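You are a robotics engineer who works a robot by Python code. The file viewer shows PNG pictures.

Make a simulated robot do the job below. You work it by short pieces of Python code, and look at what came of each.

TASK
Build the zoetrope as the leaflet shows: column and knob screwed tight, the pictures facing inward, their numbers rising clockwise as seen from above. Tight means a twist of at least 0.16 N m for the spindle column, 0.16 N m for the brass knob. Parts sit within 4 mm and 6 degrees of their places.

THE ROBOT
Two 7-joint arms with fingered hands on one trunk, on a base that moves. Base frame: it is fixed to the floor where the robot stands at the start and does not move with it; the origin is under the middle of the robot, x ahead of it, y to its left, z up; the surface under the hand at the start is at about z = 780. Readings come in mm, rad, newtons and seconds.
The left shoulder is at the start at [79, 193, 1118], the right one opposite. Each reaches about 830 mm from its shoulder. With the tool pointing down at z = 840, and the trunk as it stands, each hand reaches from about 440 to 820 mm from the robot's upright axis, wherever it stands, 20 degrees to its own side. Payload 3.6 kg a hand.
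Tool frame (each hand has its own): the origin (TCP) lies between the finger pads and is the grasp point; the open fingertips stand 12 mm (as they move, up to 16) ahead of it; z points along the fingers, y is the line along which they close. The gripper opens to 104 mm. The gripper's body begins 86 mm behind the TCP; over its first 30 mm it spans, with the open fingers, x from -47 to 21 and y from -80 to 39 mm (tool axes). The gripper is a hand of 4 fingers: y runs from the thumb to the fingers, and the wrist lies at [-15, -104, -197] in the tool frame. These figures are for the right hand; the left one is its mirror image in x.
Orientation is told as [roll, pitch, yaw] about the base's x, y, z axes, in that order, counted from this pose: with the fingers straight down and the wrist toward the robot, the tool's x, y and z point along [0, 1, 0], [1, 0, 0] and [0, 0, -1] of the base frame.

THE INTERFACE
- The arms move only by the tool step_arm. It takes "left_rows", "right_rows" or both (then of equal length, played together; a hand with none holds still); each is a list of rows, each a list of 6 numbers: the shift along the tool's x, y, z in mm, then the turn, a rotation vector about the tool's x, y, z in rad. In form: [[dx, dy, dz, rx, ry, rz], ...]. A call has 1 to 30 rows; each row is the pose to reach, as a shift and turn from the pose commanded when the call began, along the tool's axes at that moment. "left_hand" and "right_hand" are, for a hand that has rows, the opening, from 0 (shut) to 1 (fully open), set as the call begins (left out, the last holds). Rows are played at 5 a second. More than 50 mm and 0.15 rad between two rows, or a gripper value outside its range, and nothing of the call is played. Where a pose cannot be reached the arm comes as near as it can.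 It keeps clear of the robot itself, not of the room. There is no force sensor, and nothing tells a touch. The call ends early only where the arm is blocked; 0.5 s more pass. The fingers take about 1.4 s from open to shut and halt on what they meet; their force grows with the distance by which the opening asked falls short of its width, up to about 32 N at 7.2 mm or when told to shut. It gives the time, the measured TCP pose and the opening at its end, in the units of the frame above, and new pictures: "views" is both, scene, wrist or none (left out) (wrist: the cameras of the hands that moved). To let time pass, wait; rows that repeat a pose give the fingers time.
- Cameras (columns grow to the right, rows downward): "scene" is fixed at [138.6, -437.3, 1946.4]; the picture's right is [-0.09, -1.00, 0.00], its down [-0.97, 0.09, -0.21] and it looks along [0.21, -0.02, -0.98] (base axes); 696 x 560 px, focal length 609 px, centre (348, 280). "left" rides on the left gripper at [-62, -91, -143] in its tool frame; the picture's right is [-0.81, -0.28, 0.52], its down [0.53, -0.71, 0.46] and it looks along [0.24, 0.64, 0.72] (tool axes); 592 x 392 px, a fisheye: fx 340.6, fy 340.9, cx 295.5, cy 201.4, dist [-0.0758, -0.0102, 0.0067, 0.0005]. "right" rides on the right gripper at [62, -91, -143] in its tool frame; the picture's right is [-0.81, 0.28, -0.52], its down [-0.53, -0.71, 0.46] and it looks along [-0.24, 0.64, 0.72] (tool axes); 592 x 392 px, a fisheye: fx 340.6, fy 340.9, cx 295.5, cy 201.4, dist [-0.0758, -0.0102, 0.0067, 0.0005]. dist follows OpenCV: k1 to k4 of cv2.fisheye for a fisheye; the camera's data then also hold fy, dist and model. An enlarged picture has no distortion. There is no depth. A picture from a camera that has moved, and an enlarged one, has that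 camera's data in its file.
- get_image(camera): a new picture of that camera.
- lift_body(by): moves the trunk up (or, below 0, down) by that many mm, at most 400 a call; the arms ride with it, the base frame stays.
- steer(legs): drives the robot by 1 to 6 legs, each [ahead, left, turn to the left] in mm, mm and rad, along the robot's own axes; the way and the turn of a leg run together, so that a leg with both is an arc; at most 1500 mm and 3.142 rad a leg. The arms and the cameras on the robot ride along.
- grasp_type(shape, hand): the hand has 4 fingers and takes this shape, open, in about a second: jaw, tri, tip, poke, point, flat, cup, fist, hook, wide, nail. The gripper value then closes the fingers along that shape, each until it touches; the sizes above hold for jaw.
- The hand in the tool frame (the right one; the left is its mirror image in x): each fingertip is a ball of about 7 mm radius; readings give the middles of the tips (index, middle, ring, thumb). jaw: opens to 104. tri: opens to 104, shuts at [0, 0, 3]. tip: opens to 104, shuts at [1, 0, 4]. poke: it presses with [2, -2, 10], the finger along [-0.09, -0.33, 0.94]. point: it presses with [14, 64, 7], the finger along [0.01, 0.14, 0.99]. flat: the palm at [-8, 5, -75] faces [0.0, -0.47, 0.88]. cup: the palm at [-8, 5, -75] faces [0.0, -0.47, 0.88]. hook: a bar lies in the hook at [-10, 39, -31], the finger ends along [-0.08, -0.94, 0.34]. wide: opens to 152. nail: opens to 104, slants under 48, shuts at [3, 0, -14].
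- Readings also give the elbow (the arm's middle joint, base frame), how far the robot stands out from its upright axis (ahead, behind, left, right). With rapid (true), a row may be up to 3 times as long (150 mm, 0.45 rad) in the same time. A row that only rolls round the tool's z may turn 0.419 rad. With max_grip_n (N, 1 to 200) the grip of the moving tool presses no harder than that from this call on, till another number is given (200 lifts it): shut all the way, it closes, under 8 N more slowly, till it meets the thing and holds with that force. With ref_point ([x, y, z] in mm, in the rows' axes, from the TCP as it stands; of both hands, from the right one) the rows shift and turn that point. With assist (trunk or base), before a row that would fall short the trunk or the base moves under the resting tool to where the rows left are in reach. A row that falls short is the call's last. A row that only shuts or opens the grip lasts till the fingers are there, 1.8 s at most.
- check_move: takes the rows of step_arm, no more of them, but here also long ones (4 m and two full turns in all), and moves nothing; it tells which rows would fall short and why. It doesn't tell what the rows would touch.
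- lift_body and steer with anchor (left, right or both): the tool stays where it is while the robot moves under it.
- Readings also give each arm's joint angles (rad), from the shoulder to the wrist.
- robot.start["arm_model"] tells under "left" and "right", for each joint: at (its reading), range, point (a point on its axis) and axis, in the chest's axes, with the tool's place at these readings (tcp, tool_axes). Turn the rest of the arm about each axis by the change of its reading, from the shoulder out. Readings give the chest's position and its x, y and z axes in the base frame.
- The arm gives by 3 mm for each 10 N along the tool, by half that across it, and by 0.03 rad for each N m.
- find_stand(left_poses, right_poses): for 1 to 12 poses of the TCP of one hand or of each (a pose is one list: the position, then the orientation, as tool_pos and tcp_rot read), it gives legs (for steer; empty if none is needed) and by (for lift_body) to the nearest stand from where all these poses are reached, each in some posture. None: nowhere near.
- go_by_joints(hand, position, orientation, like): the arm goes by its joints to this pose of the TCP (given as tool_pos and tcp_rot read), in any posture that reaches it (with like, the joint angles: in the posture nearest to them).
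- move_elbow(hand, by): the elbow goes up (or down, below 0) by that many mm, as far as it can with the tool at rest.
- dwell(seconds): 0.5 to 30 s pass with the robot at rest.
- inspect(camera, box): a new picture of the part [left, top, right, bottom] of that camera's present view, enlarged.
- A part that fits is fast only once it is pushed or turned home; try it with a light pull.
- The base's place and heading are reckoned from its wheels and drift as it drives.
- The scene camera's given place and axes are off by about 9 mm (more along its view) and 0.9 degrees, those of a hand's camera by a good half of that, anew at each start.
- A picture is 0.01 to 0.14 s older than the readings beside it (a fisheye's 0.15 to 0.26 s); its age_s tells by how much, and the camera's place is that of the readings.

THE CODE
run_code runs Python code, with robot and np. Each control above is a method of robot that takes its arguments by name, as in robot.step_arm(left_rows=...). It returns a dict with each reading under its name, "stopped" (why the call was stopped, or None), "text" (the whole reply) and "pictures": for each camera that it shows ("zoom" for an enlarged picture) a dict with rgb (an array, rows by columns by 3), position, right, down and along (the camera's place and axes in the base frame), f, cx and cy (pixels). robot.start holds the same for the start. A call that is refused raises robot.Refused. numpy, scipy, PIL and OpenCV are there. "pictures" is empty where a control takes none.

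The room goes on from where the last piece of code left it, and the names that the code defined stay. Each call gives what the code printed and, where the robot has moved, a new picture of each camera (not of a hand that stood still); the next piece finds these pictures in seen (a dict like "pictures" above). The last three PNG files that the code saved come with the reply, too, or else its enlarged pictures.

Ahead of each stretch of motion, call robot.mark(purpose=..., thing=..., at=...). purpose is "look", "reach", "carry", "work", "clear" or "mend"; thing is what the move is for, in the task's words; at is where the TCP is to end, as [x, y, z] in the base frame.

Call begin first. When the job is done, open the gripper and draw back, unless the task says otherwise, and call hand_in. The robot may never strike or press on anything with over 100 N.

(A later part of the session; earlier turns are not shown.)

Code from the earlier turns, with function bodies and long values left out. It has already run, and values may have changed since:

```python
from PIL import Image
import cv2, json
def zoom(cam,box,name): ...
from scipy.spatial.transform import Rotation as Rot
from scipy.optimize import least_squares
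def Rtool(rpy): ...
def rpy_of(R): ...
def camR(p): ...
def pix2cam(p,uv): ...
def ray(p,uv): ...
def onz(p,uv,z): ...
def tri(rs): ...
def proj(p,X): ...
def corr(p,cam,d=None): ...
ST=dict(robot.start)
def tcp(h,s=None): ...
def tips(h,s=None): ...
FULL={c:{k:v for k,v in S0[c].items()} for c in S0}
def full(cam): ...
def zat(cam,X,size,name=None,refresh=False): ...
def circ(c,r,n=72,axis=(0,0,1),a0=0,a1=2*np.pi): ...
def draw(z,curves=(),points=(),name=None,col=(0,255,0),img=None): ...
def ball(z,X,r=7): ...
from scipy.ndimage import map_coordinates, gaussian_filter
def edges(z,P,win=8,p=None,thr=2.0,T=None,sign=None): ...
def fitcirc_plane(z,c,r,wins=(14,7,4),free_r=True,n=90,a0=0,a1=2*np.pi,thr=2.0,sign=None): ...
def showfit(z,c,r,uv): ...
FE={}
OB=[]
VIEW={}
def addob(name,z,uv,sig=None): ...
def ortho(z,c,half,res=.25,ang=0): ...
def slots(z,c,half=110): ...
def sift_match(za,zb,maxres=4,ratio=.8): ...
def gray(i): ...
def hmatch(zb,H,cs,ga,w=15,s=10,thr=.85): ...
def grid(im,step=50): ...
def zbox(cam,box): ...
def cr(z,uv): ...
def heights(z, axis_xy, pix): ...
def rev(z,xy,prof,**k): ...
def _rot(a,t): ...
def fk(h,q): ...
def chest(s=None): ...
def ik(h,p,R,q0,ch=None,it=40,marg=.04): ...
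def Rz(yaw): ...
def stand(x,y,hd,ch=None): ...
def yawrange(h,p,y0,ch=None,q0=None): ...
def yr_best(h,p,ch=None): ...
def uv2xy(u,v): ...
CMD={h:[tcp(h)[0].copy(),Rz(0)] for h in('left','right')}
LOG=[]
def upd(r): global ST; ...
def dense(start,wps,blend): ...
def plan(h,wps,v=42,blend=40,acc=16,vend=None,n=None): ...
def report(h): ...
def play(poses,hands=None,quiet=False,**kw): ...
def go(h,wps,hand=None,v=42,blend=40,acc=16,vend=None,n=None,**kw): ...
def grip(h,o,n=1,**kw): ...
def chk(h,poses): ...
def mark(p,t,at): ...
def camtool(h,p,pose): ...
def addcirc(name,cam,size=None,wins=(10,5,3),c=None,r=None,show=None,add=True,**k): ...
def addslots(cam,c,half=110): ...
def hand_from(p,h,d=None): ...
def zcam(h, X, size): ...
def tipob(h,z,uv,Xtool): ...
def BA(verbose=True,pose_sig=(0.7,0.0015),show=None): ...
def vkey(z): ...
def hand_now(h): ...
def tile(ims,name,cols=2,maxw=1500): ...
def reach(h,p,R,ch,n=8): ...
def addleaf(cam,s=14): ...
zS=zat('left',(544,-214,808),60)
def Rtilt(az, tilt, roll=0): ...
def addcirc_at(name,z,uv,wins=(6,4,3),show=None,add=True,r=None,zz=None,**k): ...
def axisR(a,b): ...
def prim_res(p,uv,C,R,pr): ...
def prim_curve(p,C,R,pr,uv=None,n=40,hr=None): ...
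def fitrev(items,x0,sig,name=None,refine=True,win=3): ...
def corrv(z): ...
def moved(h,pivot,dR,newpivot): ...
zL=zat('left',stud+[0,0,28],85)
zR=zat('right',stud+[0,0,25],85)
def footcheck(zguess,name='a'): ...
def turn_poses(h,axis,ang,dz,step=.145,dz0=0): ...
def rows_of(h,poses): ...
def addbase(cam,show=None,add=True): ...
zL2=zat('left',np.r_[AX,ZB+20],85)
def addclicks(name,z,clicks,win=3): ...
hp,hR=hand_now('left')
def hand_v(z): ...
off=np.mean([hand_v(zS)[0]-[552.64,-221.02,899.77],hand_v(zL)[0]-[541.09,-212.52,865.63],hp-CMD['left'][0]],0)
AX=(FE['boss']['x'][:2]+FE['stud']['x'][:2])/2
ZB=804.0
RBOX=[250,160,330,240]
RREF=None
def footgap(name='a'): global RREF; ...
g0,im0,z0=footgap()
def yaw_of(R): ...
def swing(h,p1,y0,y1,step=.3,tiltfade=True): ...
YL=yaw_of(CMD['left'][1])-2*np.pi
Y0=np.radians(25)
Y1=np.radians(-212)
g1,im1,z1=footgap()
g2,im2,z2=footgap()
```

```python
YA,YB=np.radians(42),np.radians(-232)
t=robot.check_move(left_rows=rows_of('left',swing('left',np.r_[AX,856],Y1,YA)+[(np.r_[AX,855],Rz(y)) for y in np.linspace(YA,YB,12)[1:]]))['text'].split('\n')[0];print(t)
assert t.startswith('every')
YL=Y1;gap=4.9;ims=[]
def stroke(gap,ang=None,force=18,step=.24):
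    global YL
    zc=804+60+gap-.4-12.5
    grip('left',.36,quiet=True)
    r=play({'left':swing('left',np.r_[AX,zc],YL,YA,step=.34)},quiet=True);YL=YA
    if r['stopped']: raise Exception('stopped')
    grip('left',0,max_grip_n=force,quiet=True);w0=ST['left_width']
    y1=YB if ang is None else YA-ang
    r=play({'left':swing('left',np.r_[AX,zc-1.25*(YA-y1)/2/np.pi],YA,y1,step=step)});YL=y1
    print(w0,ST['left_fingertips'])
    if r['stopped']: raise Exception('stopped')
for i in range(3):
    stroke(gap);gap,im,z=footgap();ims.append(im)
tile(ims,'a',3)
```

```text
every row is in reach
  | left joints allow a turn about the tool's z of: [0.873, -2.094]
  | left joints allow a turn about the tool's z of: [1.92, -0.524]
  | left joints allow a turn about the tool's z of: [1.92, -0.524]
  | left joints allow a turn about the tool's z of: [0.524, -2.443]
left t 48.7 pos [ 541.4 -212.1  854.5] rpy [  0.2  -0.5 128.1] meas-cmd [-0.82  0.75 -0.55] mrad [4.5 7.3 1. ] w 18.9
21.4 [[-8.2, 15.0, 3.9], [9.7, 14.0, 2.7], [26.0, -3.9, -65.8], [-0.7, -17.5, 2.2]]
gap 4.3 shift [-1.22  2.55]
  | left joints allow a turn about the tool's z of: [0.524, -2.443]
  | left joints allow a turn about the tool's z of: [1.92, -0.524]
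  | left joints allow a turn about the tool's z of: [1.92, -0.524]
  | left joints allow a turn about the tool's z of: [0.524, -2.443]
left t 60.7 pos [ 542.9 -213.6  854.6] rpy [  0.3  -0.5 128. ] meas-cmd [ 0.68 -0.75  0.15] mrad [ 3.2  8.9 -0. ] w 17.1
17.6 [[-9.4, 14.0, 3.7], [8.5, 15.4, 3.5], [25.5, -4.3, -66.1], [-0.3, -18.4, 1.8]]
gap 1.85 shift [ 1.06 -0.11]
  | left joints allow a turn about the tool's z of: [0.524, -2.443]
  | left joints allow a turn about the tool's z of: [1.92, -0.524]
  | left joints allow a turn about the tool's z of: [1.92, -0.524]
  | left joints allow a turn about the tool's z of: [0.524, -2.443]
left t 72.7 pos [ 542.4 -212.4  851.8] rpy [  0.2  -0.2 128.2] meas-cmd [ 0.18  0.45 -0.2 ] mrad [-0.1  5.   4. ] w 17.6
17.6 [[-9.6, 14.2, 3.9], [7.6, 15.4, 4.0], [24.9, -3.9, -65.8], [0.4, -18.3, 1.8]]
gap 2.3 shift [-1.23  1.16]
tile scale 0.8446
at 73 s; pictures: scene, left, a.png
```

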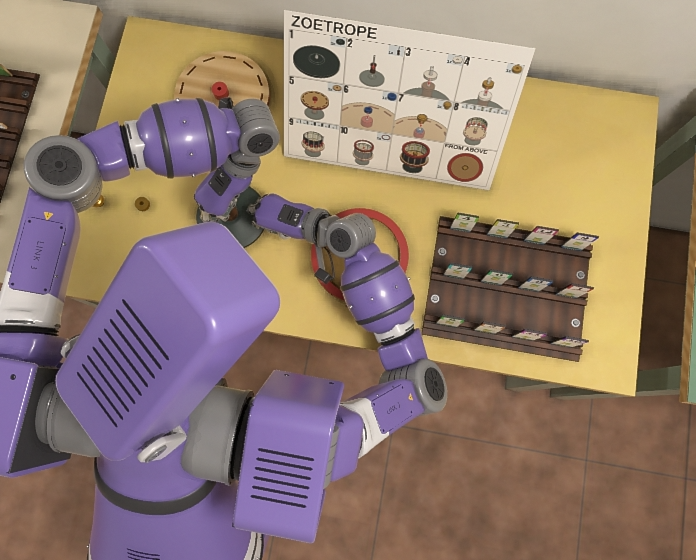

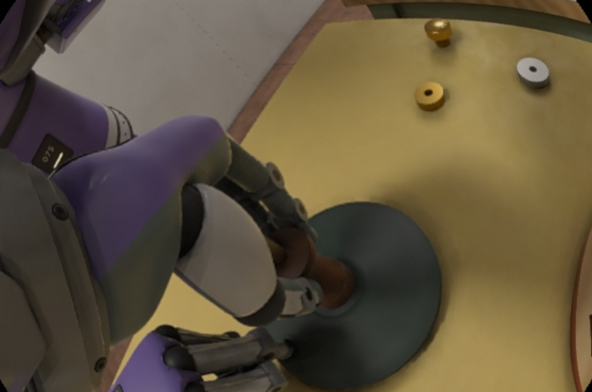

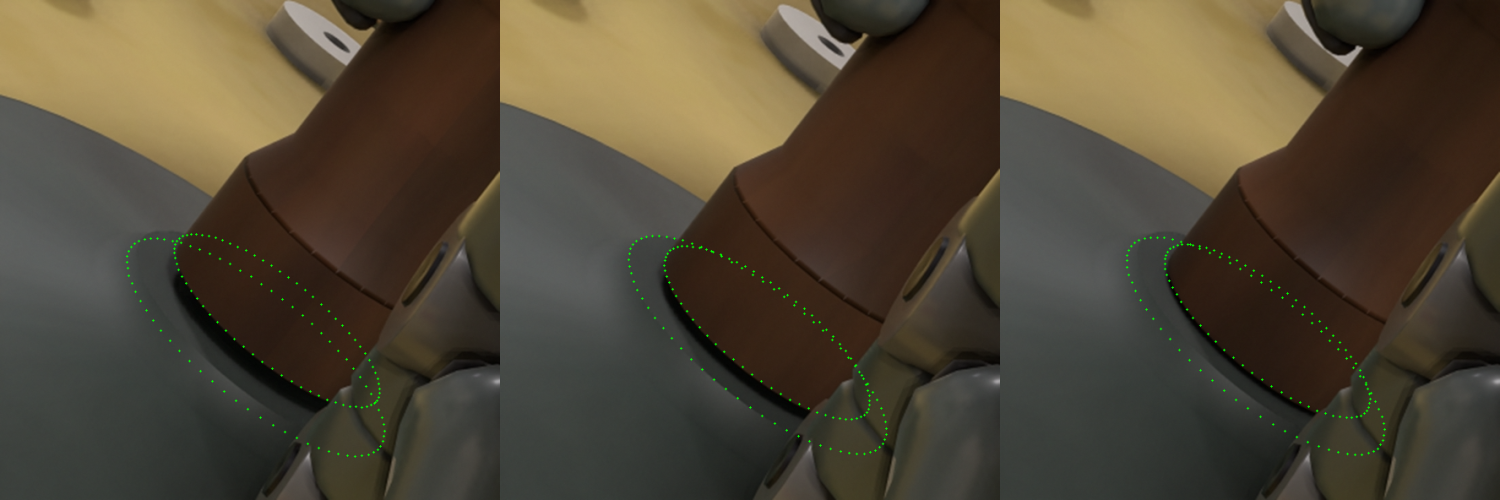

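```python
for c in FULL: full(c)
addcirc('brass','left',wins=(20,8,3));addcirc('white','left',wins=(20,8,3))
zL3=zat('left',np.r_[AX,ZB+6],56);zR3=zat('right',np.r_[AX,ZB+6],50)
def bright(im,g=1.8): return np.clip(im.astype(float)*g,0,255).astype(np.uint8)
tile([bright(zL3['rgb']),bright(zR3['rgb'])],'a')
```

```text
brass left [584.5  -34.69 790.05] 14.0 89 d [ 0.65 -1.74  0.  ]
white left [691.45  -5.59 788.05] 17.0 90 d [ 0.5  -2.06  0.  ]
at 73 s; pictures: a.png
```

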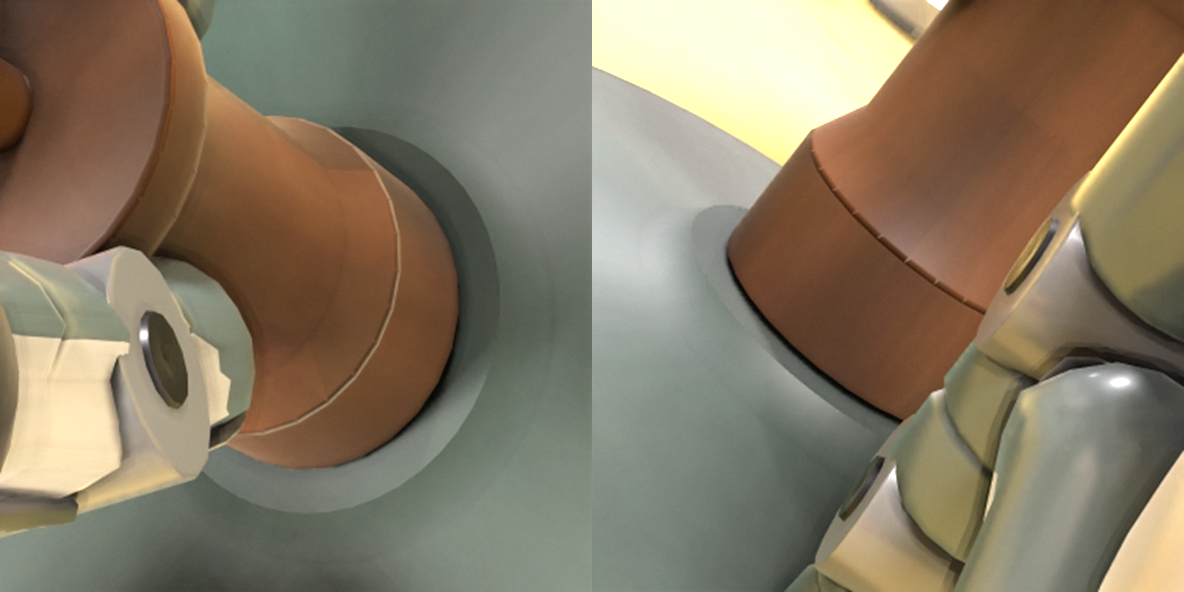

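```python
cl_b=[(345,127),(420,150),(475,205),(499,300),(480,385),(420,470),(320,513),(250,500),(205,472)]
addclicks('boss',zL3,cl_b);BA(show=['boss'])
def gapfit(zl,zr,name='a'):
    out=[]
    its=[(zr,lambda x:('c',20,0),[(140,206),(108,213),(99,245),(125,300),(180,358),(250,405)]),
         (zr,lambda x:('c',15.95,x[5]),[(137,250),(160,300),(220,358),(300,415)]),
         (zr,lambda x:('c',15.95,x[5]+x[6]),[(220,140),(250,203),(320,265),(385,307)]),(zr,lambda x:('s',15.95),[(140,235),(212,140)])]
    x,sd=fitrev(its,np.r_[AX,ZB,0,0,1.5,14.2],[5,5,5,1e-3,1e-3,3,.5],'a');print(x,sd)
    its=[(zl,lambda x:('c',20,0),cl_b),(zl,lambda x:('c',15.95,x[5]),[(440,225),(458,300),(440,375),(390,440),(320,467),(250,458)]),
         (zl,lambda x:('c',15.95,x[5]+x[6]),[(330,130),(380,180),(398,260),(375,345),(320,408),(250,434)])]
    x,sd=fitrev(its,np.r_[AX,ZB,0,0,1.5,14.2],[5,5,5,1e-3,1e-3,3,.5],'b');print(x,sd)
gapfit(zL3,zR3)
```

```text
boss [ 542.94 -214.02] 59 59
left [-2.14 -0.51 -6.69] [ 3.48 -0.61 -4.8 ] sd [0.42 0.44 0.61] [1.3  1.35 1.66]
right [ 1.   -1.7  -0.87] [  0.27  -2.94 -12.09] sd [0.59 0.6  0.68] [1.77 1.35 1.52]
scene [-6.45 -5.61 -0.26] [ -5.64 -16.89  -6.66] sd [1.58 2.06 1.68] [1.75 1.27 1.83]
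drift 0 [-1.21  2.5   0.19 -0.78]
cost 82.8 bad []
boss [ 542.51 -213.04  803.85   20.07] [0.39 0.41 0.67 0.05]
[ 539.29 -214.6   805.21    0.      0.      0.73   14.47] [0.96 1.2  0.58 0.   0.   0.05 0.12]
[ 542.87 -213.15  804.47   -0.      0.      0.82   14.44] [0.19 0.07 0.44 0.   0.   0.14 0.13]
at 73 s; pictures: a.png, b.png
```

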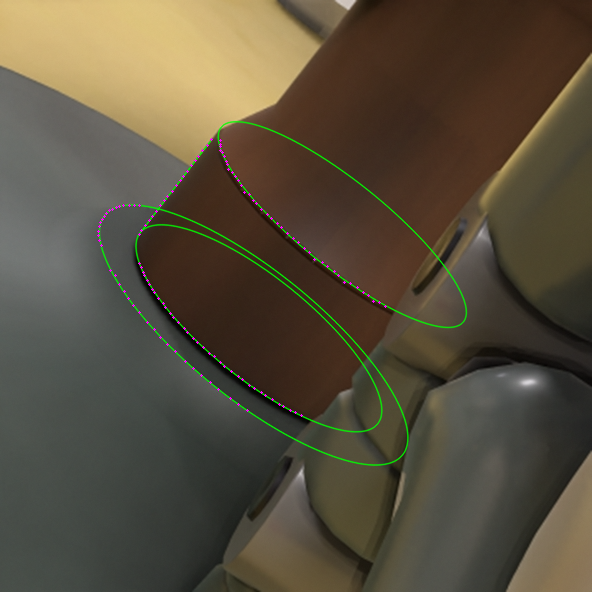

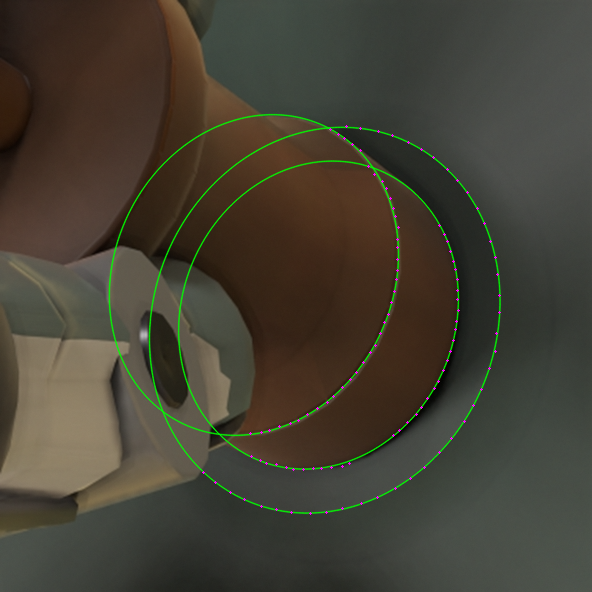

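```python
AX=FE['boss']['x'][:2].copy()
stroke(1.2,force=20,step=.2);report('right')
for c in FULL: full(c)
zL4=zat('left',np.r_[AX,ZB+6],56);zR4=zat('right',np.r_[AX,ZB+6],50);zL4b=zat('left',np.r_[AX,ZB+48],80)
zw4=zat('left',FE['white']['x'][:3],60);zb4=zat('left',FE['brass']['x'][:3],60);st4=dict(ST)
tile([bright(zL4['rgb']),bright(zR4['rgb']),zL4b['rgb']],'a')
```

```text
| left joints allow a turn about the tool's z of: [0.524, -2.443]
  | left joints allow a turn about the tool's z of: [1.92, -0.524]
  | left joints allow a turn about the tool's z of: [1.92, -0.524]
  | left joints allow a turn about the tool's z of: [0.524, -2.443]
left t 85.4 pos [ 544.6 -208.9  848.9] rpy [  0.5  -0.1 128.5] meas-cmd [ 2.09  4.14 -2.45] mrad [-4.2  6.9  9. ] w 15.5
21.4 [[-7.6, 7.1, 1.7], [9.2, 16.0, 2.4], [24.8, -3.9, -65.7], [-10.7, -9.6, 0.8]]
right t 85.4 pos [ 516.  -268.4  802.4] rpy [ -0.1 -30.4  63. ] meas-cmd [-2.06  0.86  4.45] mrad [ 5.3 -3.7 -0.5] w 0.1
at 85 s; pictures: scene, left, a.png
```

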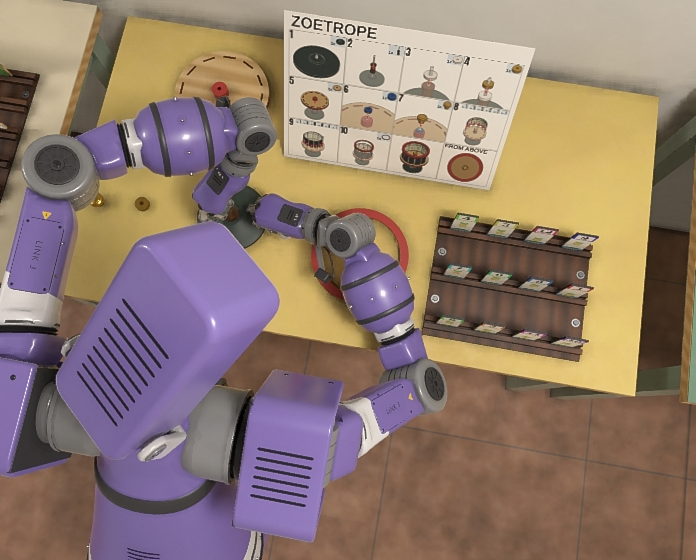

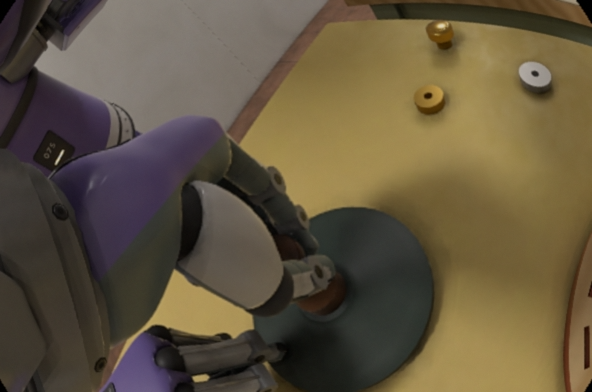

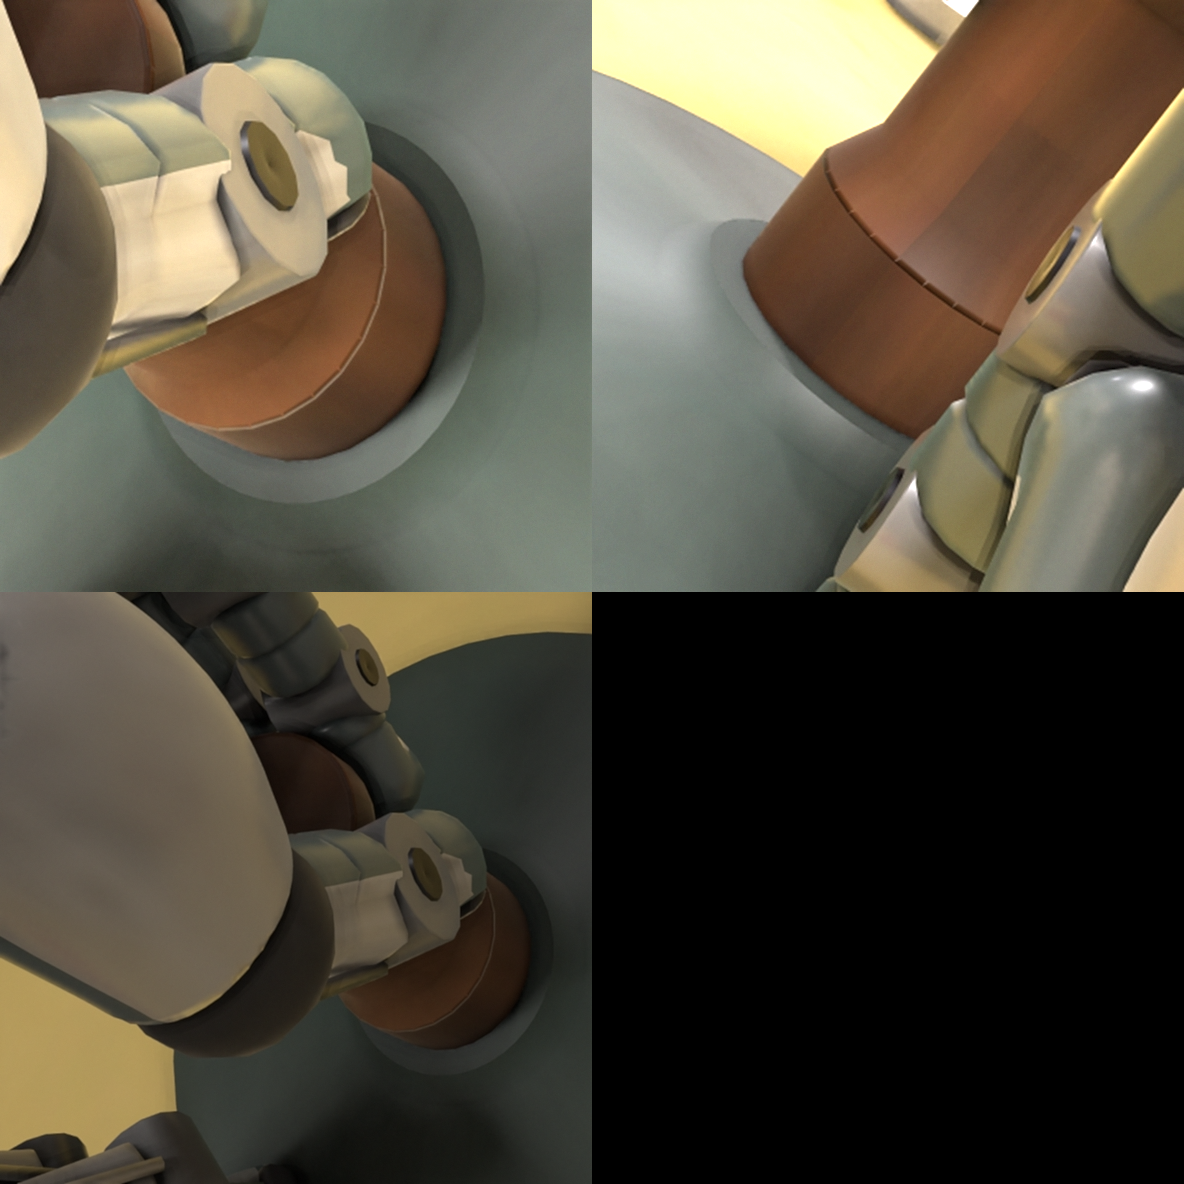

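```python
def rotmeas(h):
    p=full(h);a=Rot.from_matrix(hand_from(p,h)[1]@CMD[h][1].T).as_rotvec();b=Rot.from_matrix(tcp(h)[1]@CMD[h][1].T).as_rotvec()
    print(' mrad cam',np.round(a*1e3,1),'tcp',np.round(b*1e3,1),'pos',hand_from(p,h)[0]-CMD[h][0],tcp(h)[0]-CMD[h][0]);return (a+b)/2
a0=rotmeas('left')
grip('left',.46);a1=rotmeas('left');print(ST['left_fingertips']);report('right')
full('right');zR5=zat('right',np.r_[AX,ZB+6],50);zL5=zat('left',np.r_[AX,ZB+6],56)
tile([bright(zL5['rgb']),bright(zR5['rgb'])],'a')
```

```text
mrad cam [-3.2  4.3 10.4] tcp [-4.2  6.9  9. ] pos [ 3.36  5.12 -2.8 ] [ 2.09  4.14 -2.45]
  | left joints allow a turn about the tool's z of: [0.524, -2.443]
left t 87.1 pos [ 541.1 -212.9  851.6] rpy [  0.3  -0.1 128.2] meas-cmd [-1.41  0.14  0.25] mrad [-2.3  4.6  4. ] w 48.1
 mrad cam [-1.6  4.4  2.8] tcp [-2.3  4.6  4. ] pos [-0.42  0.55 -0.24] [-1.41  0.14  0.25]
[[-8.1, 30.9, 4.1], [8.6, 30.4, 3.7], [24.6, -7.4, -56.3], [0.3, -31.5, 3.0]]
right t 87.1 pos [ 515.2 -268.7  803.9] rpy [  0.1 -30.5  63.1] meas-cmd [-2.86  0.56  5.95] mrad [ 8.8 -3.5  1.5] w 0.1
at 87 s; pictures: scene, left, a.png
```

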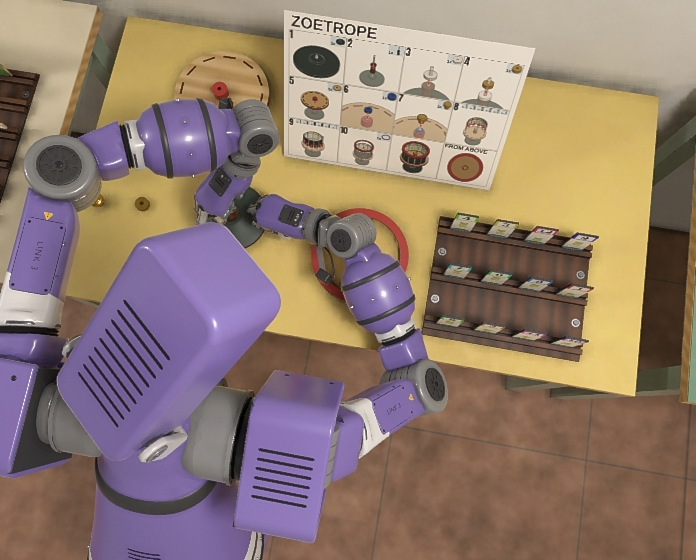

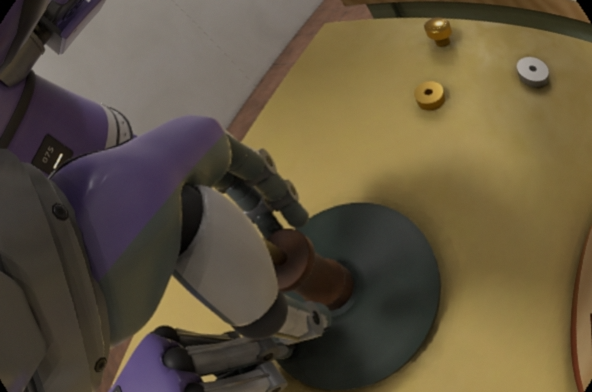

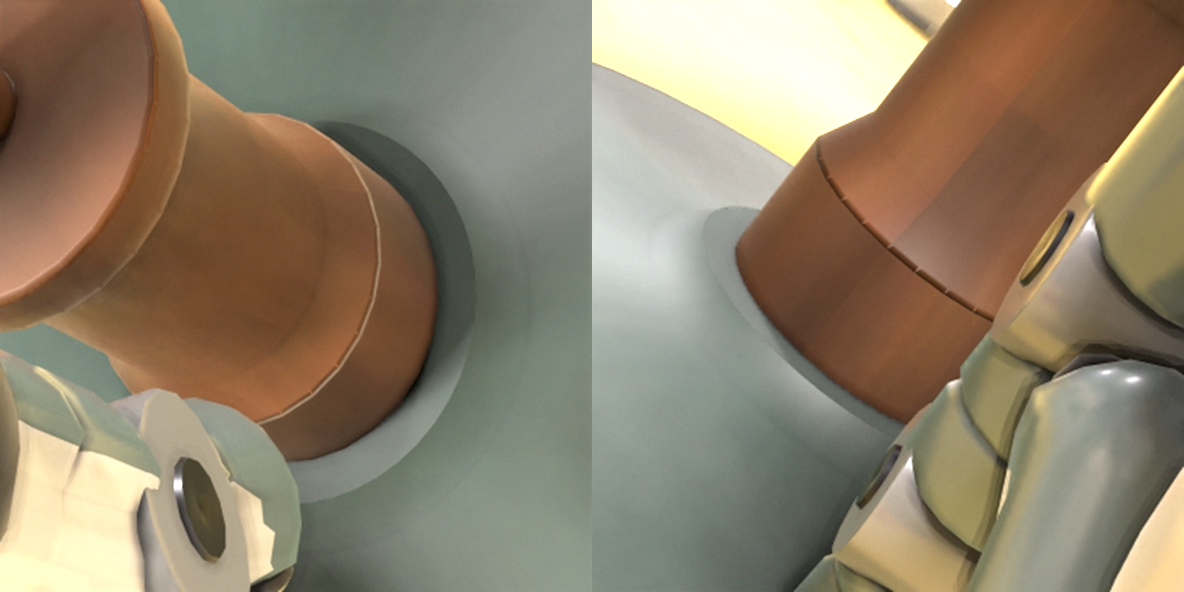

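```python
YL=YB
ps=swing('left',np.r_[AX,865.2],YL,YL+np.radians(45),step=.14);play({'left':ps});YL+=np.radians(45)
grip('left',0,max_grip_n=26);print(ST['left_fingertips']);b0=rotmeas('left')
full('right');zq0=zat('right',np.r_[AX,ZB+10],44)
play({'left':swing('left',np.r_[AX,865.2],YL,YL-np.radians(20),step=.08)});YL-=np.radians(20);print(ST['left_fingertips']);b1=rotmeas('left')
full('right');zq1=zat('right',np.r_[AX,ZB+10],44)
tile([bright(zq0['rgb']),bright(zq1['rgb'])],'a')
```

```text
| left joints allow a turn about the tool's z of: [1.222, -1.745]
left t 89.1 pos [ 543.9 -213.2  864.6] rpy [  0.1  -0.2 173. ] meas-cmd [ 1.39 -0.16 -0.6 ] mrad [-1.6  3.2  0.6] w 48.1
  | left joints allow a turn about the tool's z of: [1.222, -1.745]
left t 91.0 pos [ 543.7 -212.8  864.3] rpy [  0.1  -0.2 172.9] meas-cmd [ 1.19  0.24 -0.9 ] mrad [-1.5  4.2 -2.4] w 24.4
[[-9.4, 20.2, 4.5], [9.2, 21.3, 3.1], [25.1, -6.3, -60.7], [0.3, -19.5, 3.1]]
 mrad cam [ 1.5  4.  -2.4] tcp [-1.5  4.2 -2.4] pos [ 1.31  0.24 -0.08] [ 1.19  0.24 -0.9 ]
  | left joints allow a turn about the tool's z of: [0.873, -2.094]
left t 92.7 pos [ 541.8 -214.6  865.2] rpy [  0.4   0.1 153.7] meas-cmd [-0.71 -1.56  0.  ] mrad [-6.7  2.2 11.6] w 24.3
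[[-9.4, 20.2, 4.5], [10.1, 19.3, 3.3], [25.4, -5.0, -66.3], [-5.5, -19.8, 3.1]]
 mrad cam [-5.   1.1 11.3] tcp [-6.7  2.2 11.6] pos [-0.13 -0.94 -0.3 ] [-0.71 -1.56  0.  ]
at 93 s; pictures: scene, left, a.png
```

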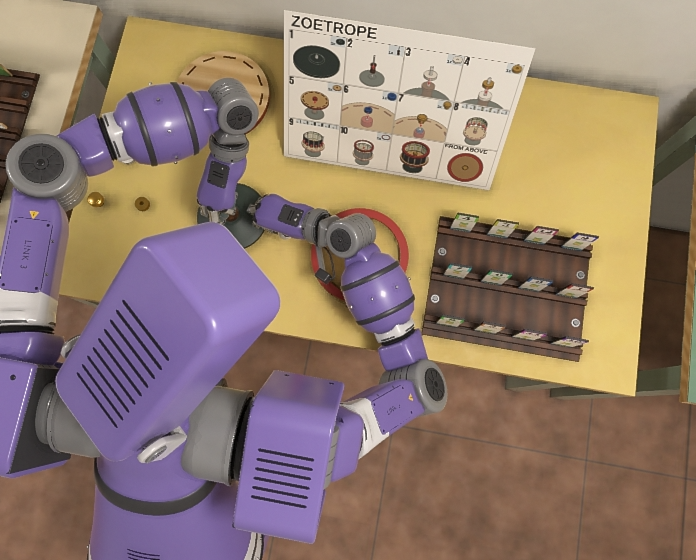

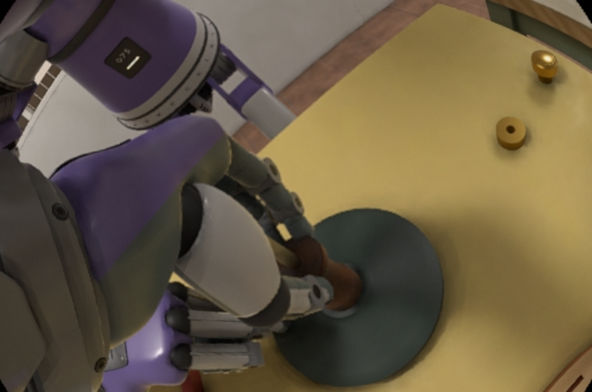

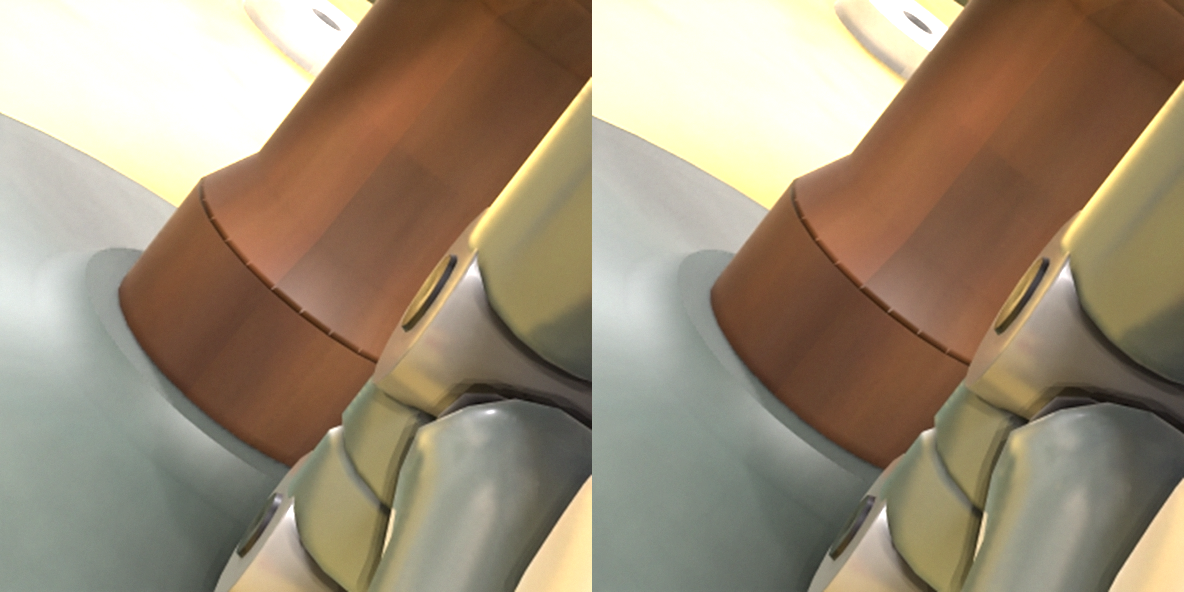

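```python
def play(poses,hands=None,quiet=False,**kw):
    n=max(len(v) for v in poses.values());poses={h:list(v)+[v[-1]]*(n-len(v)) for h,v in poses.items()}
    for i in range(0,n,30):
        a={h+'_rows':rows_of(h,v[i:i+30]) for h,v in poses.items()}
        if i==0:
            for h,o in (hands or {}).items(): a[h+'_hand']=float(o)
        r=upd(robot.step_arm(**a,**kw))
        for h,v in poses.items():
            e=v[i:i+30][-1];CMD[h]=[np.array(e[0],float),Rot.from_matrix(e[1]).as_matrix()]
            LOG.append((h,CMD[h][0].copy(),CMD[h][1].copy())+tcp(h)+(ST[h+'_joint angles'],))
        extra=[l for l in r['text'].split('\n') if not l.startswith(('clock','left_','right_','trunk travel','robot x','stands out','chest ','left joints allow','right joints allow'))]
        if extra: print('  |',' / '.join(extra))
        bad=[h for h in poses if np.linalg.norm(tcp(h)[0]-CMD[h][0])>12]
        if r['stopped'] or bad:
            for h in poses: report(h)
            raise Exception('stopped or off the path')
    if not quiet:
        for h in poses: report(h)
    return r
def okmove(h,poses):
    if len(poses)>30: poses=[poses[int(i)] for i in np.linspace(0,len(poses)-1,30)]
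    t=robot.check_move(**{h+'_rows':rows_of(h,poses)})['text'].split('\n')[0]
    if not t.startswith('every row'): print(t);return False
    return True
def goc(h,wps,hand=None,v=42,blend=40,acc=16,vend=None,**kw):
    ps=plan(h,wps,v,blend,acc,vend);assert okmove(h,ps)
    return play({h:ps},None if hand is None else {h:hand},**kw)
mark('clear','spindle column',np.r_[AX,965])
grip('left',.47,quiet=True);b2=rotmeas('left');print('twist N m ~',(b1-b2)[2]/.03)
W=FE['white']['x'][:3].copy();RW=Rz(np.radians(-45));R_=CMD['left'][1]
mark('reach','white washer',np.r_[W[:2],791.5])
goc('left',[(np.r_[AX,985],Rz(YL+.25)),(np.r_[(AX+W[:2])/2,960],Rz(np.radians(-120))),(np.r_[W[:2],860],RW),(np.r_[W[:2],815],RW)],blend=[25,60,35])
full('left');ims=[];addcirc('white','left',wins=(20,8,3),show=ims);tile(ims,'a')
```

```text
mrad cam [-3.2 -0.3 -0.8] tcp [-6.3 -1.3  0.6] pos [ 1.    0.24 -0.59] [0.79 0.64 0.3 ]
twist N m ~ 0.38490324337416637
left t 99.6 pos [687.4  -3.1 812.2] rpy [ -0.1  -0.2 -45. ] meas-cmd [-4.    0.75 -2.8 ] mrad [-3.5 -2.1 -0.6] w 48.9
white left [688.47  -3.62 787.81] 16.78 88 d [-2.93  0.23  0.  ]
at 100 s; pictures: scene, left, a.png
```

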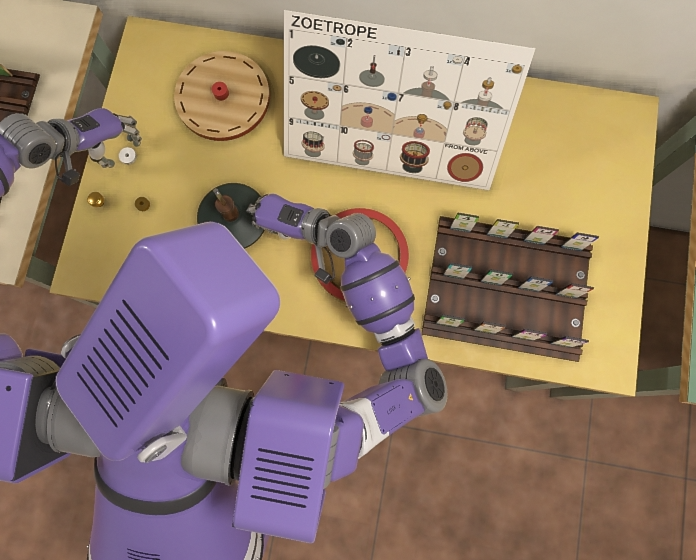

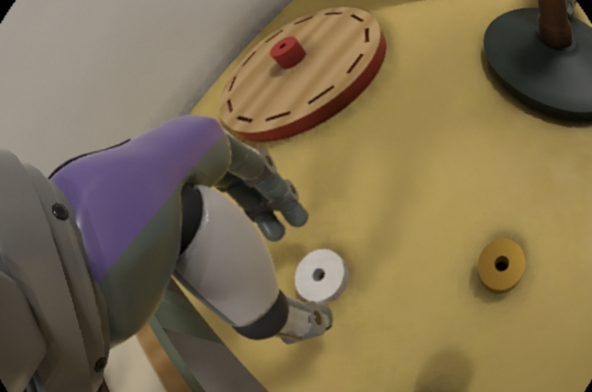

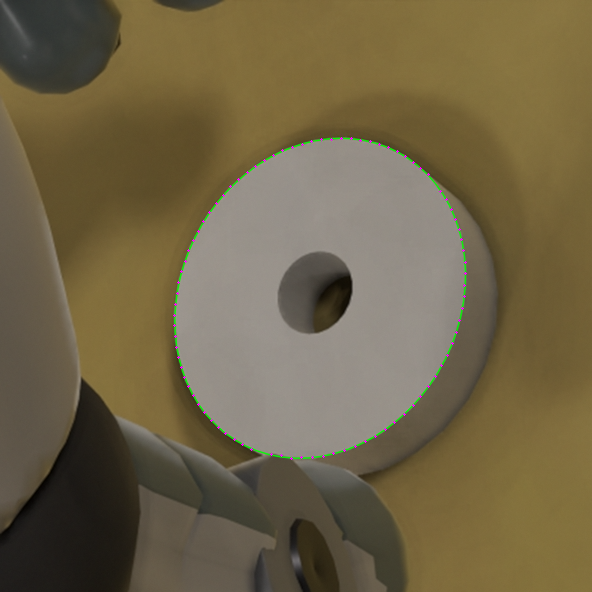

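```python
OB.pop()
p=full('left');print(hand_from(p,'left')[0],CMD['left'][0],ST['chest position'],ST['trunk travel left (down, up)'],ST['left_joint angles'],ST['robot x, y, heading'],ST['right_tool_pos'],CMD['right'][0])
addcirc('white','left',wins=(20,8,3));addcirc('brass','left',wins=(20,8,3));addcirc('hub','left',wins=(20,8,3));addslots('left',np.mean([FE['slot%d'%k]['x'] for k in range(12)],0))
BA(show=['white','brass']);hp,hR=hand_now('left');print(hp,hp-CMD['left'][0],hR.T@(FE['white']['x'][:3]-hp))
```

```text
[688.12  -2.22 812.88] [691.4   -3.85 815.  ] [136.1, -159.2, 1126.7] [-348.0, 188.0] [2.316, 1.141, -2.168, 1.7, 1.6, -0.492, 0.002] [75.8, -147.6, -0.259] [515.7, -268.2, 802.9] [ 518.06 -269.26  797.95]
white left [688.47  -3.62 787.81] 16.78 88 d [-2.93  0.23  0.  ]
brass left [582.81 -32.57 789.92] 13.8 88 d [-1.35  0.64  0.  ]
hub left [ 802.6  -200.46  815.98] 15.74 87 d [-4.71  3.69  0.  ]
slots 12
left [-2.34 -0.62 -6.59] [ 3.05 -0.04 -4.75] sd [0.39 0.41 0.58] [1.13 1.17 1.41]
right [ 0.95 -1.8  -0.92] [ -0.18  -3.06 -12.69] sd [0.58 0.57 0.66] [1.58 1.25 1.41]
scene [-6.95 -5.98 -0.54] [ -6.07 -16.38  -7.  ] sd [1.49 1.9  1.59] [1.56 1.17 1.6 ]
drift 0 [-1.33  2.57  0.07 -0.57]
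cost 98.4 bad []
brass [584.   -33.13 789.51  14.  ] [0.44 0.44 0.68 0.03]
white [691.18  -3.79 787.41  17.02] [0.53 0.53 0.72 0.05]
[689.15  -2.04 814.9 ] [-2.25  1.8  -0.1 ] [ 0.3   2.62 27.49]
at 100 s; pictures: 261_zoom.png, 262_zoom.png, 263_zoom.png
```

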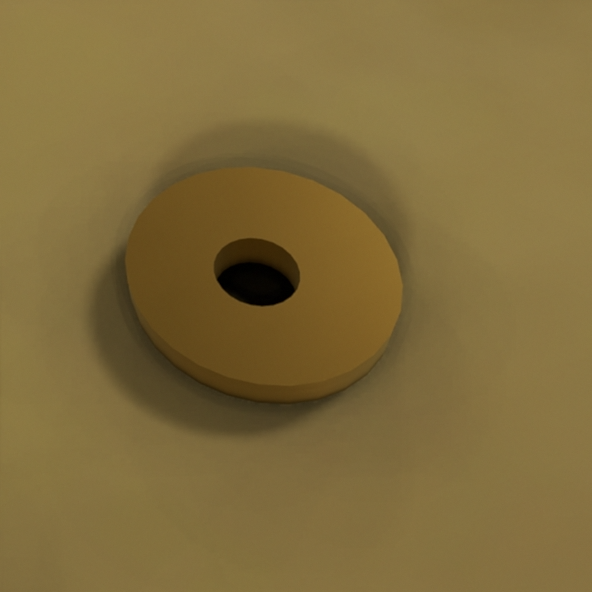

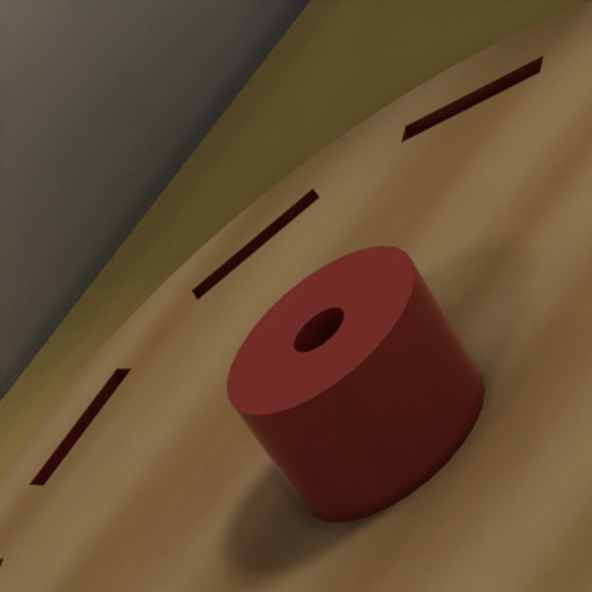

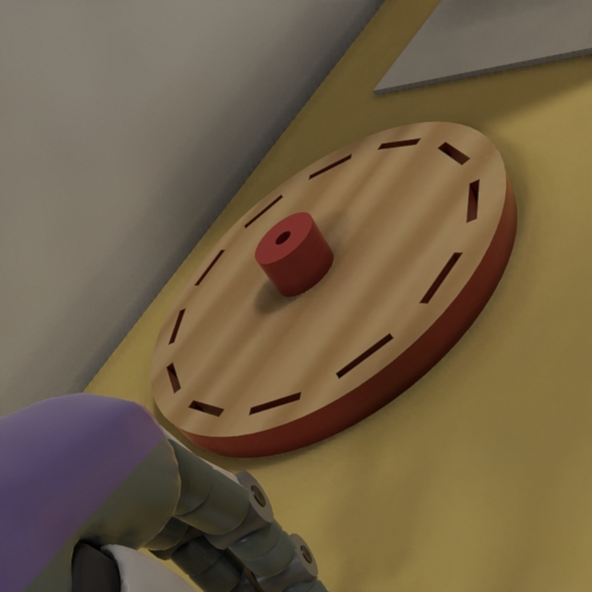

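```python
p,R=CMD['left'];t=p+R@[.3,3.2,24.4]
mark('reach','white washer',t)
go('left',[(p+R@[.3,3.2,10],R),(t,R)],v=10,blend=8,vend=4)
grip('left',0,max_grip_n=6);print(ST['left_fingertips'])
def inhand(h,r,zt,name='a',size=None,guess=(0,0),hole=None):
    """fit the top circle of a held round part; returns centre in the tool frame"""
    p=full(h);p['cam']=h;hp,hR=hand_from(p,h);c=hp+hR@[guess[0],guess[1],zt];z=zat(h,c,size or r*3.6)
    c2,r2,e=fitcirc_plane(z,c,r,wins=(16,6,3),free_r=False)
    o=corr(z,h)['position'];c3,r3,e=fitcirc_plane(z,c2,r,wins=(3,))
    c4=o+(c3-o)*r/r3
    print('top centre in tool',hR.T@(c2-hp),'by size',hR.T@(c4-hp),len(e))
    if name: Image.fromarray(showfit(z,c3,r3,e)).save(name+'.png')
    return z,hR.T@(c4-hp)
zi,ci=inhand('left',17,3.0)
```

```text
left t 100.8 pos [693.6  -6.2 791.7] rpy [ -0.1  -0.5 -45. ] meas-cmd [-0.27 -0.3   1.1 ] mrad [-6.4 -4.9 -0.6] w 48.9
left t 101.5 pos [693.7  -8.2 791. ] rpy [ -0.1  -0.5 -45. ] meas-cmd [-0.17 -2.3   0.4 ] mrad [-6.4 -4.9 -0.6] w 38.8
[[-8.4, 24.0, 4.2], [8.3, 23.8, 4.0], [25.6, -7.0, -55.9], [0.1, -30.2, 2.7]]
top centre in tool [-0.27 -1.15  2.99] by size [-0.24 -1.12  3.08] 15
at 101 s; pictures: scene, left, a.png
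```

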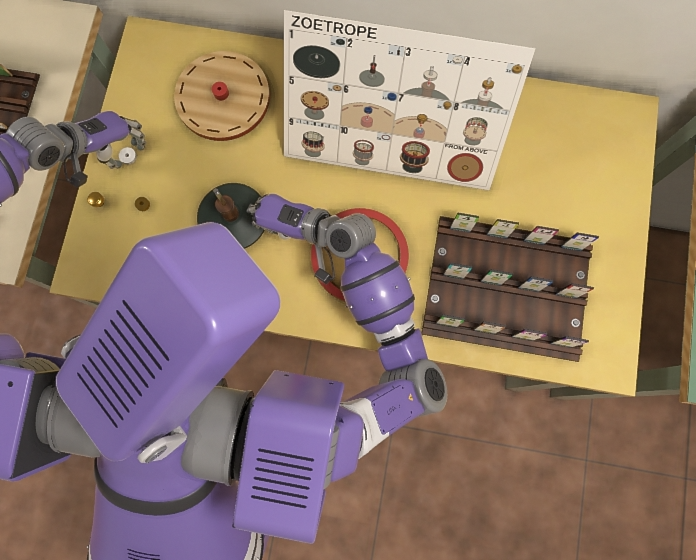

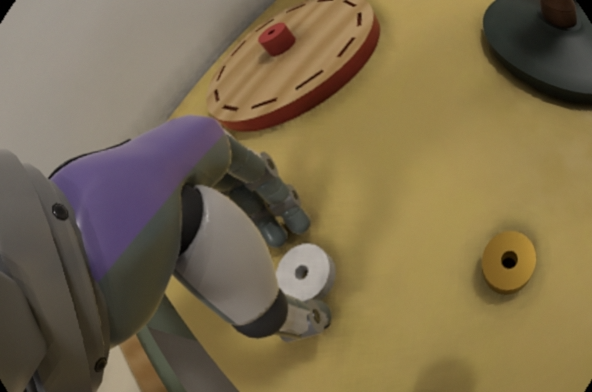

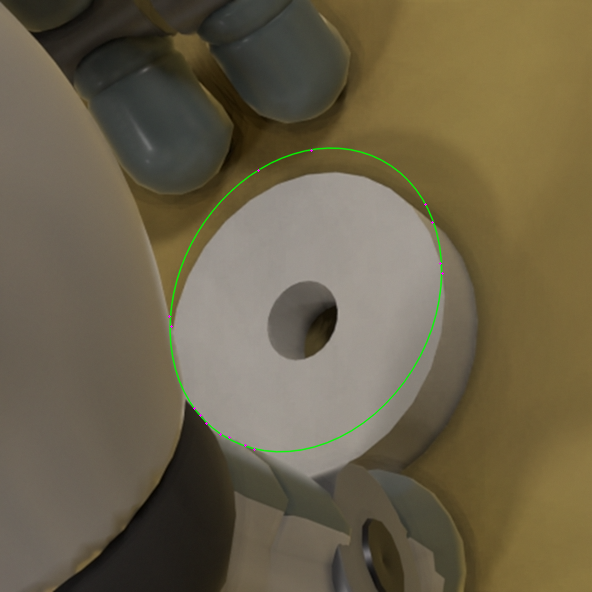

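```python
p=full('left');p['cam']='left';hp,hR=hand_from(p,'left')
z=zat('left',FE['white']['x'][:3],62);ims=[]
c,r_,e=addcirc_at('white',z,proj(corr(z,'left'),hp+hR@[0,-4.5,3]),wins=(14,5,3),show=ims,add=False)
o=corr(z,'left')['position'];c4=o+(c-o)*17/r_;print('in tool',hR.T@(c4-hp),hp)
zb=zat('left',FE['brass']['x'][:3],50);c,r_,e=addcirc_at('brass',zb,proj(corr(zb,'left'),FE['brass']['x'][:3]),wins=(20,5,3),show=ims,add=False);c4=o+(c-o)*14/r_;print('brass in tool',hR.T@(c4-hp))
ims.append(zat('scene',FE['white']['x'][:3],110)['rgb']);tile(ims,'a')
```

```text
white [692.02  -4.48 787.41] 17.2 67
in tool [ 0.68 -3.88  3.5 ] [693.03  -7.45 792.69]
brass [583.86 -34.33 789.51] 14.14 88
brass in tool [-95.82 -58.61   1.69]
at 101 s; pictures: a.png
```

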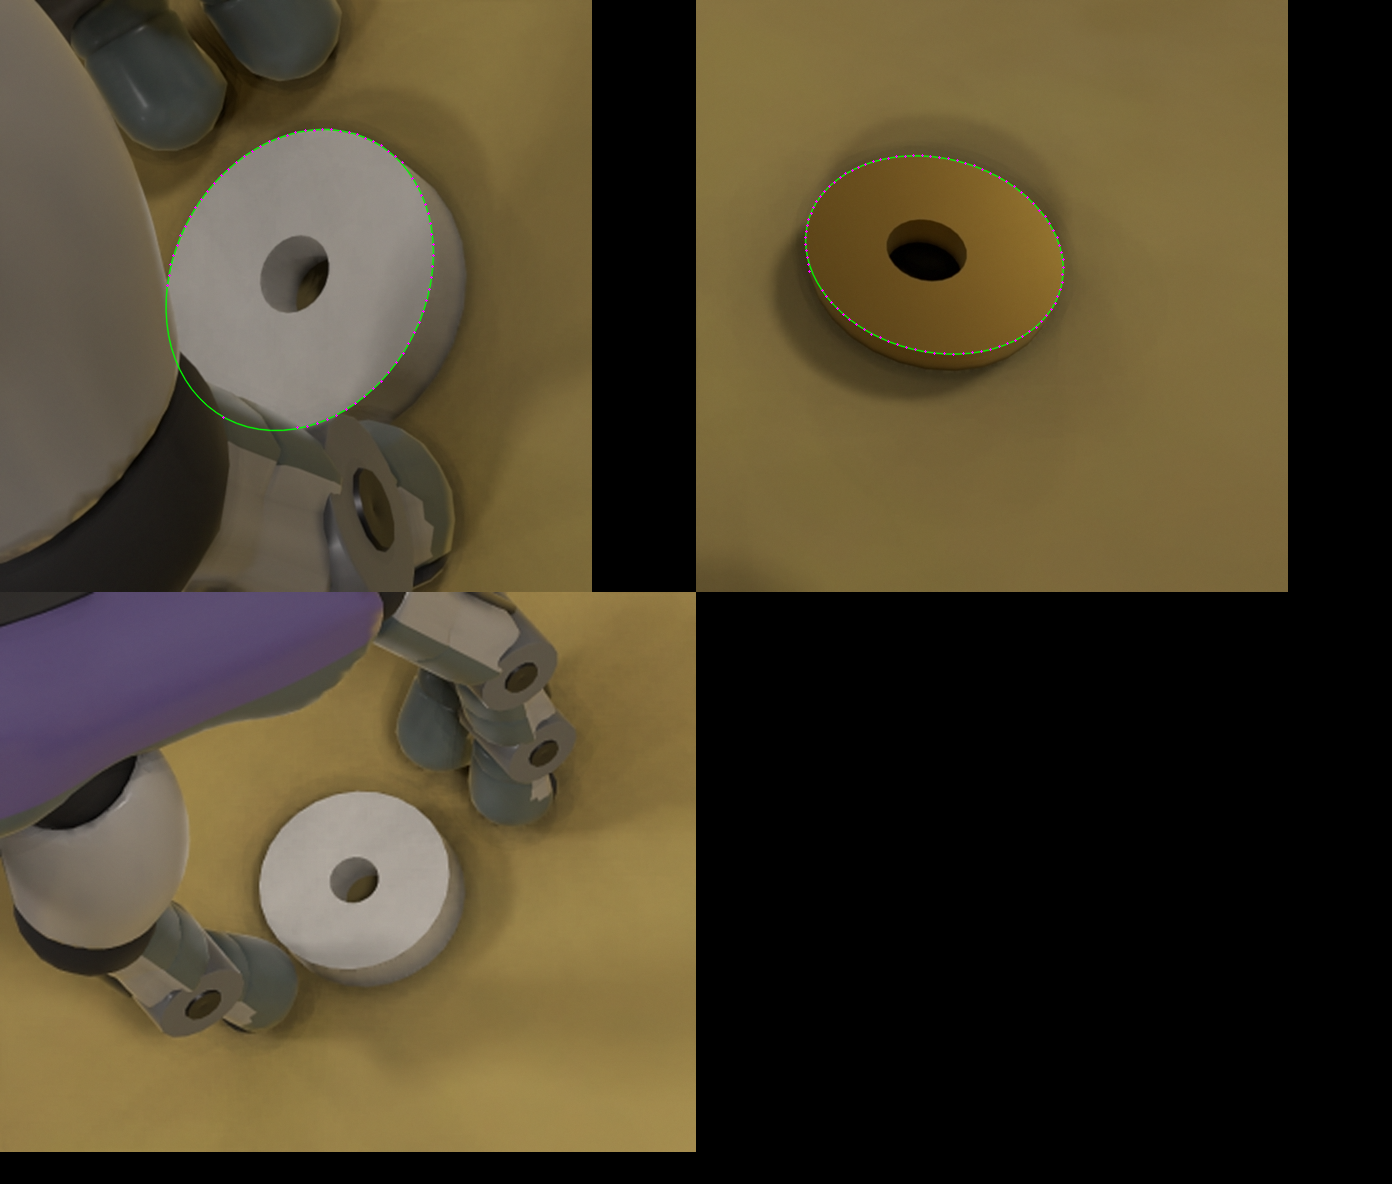

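```python
p,R=CMD['left'];t=p+R@[.5,-2.2,-1.2]
play({'left':[(t,R),(t,R),(t,R)]},{'left':0},max_grip_n=8);print(ST['left_fingertips'])
zi,ci=inhand('left',17,4.7,guess=(0,-1.5))
```

```text
left t 102.6 pos [692.2  -5.6 791.3] rpy [ -0.1  -0.2 -45.1] meas-cmd [-0.47 -1.61 -0.5 ] mrad [-4.2 -1.4 -1.6] w 24.5
[[-8.3, 14.7, 3.7], [8.2, 17.3, 3.6], [24.6, -7.0, -58.8], [-0.7, -24.1, 2.9]]
top centre in tool [ 1.47 -2.66  4.69] by size [ 1.37 -2.89  4.33] 43
at 103 s; pictures: scene, left, a.png
```

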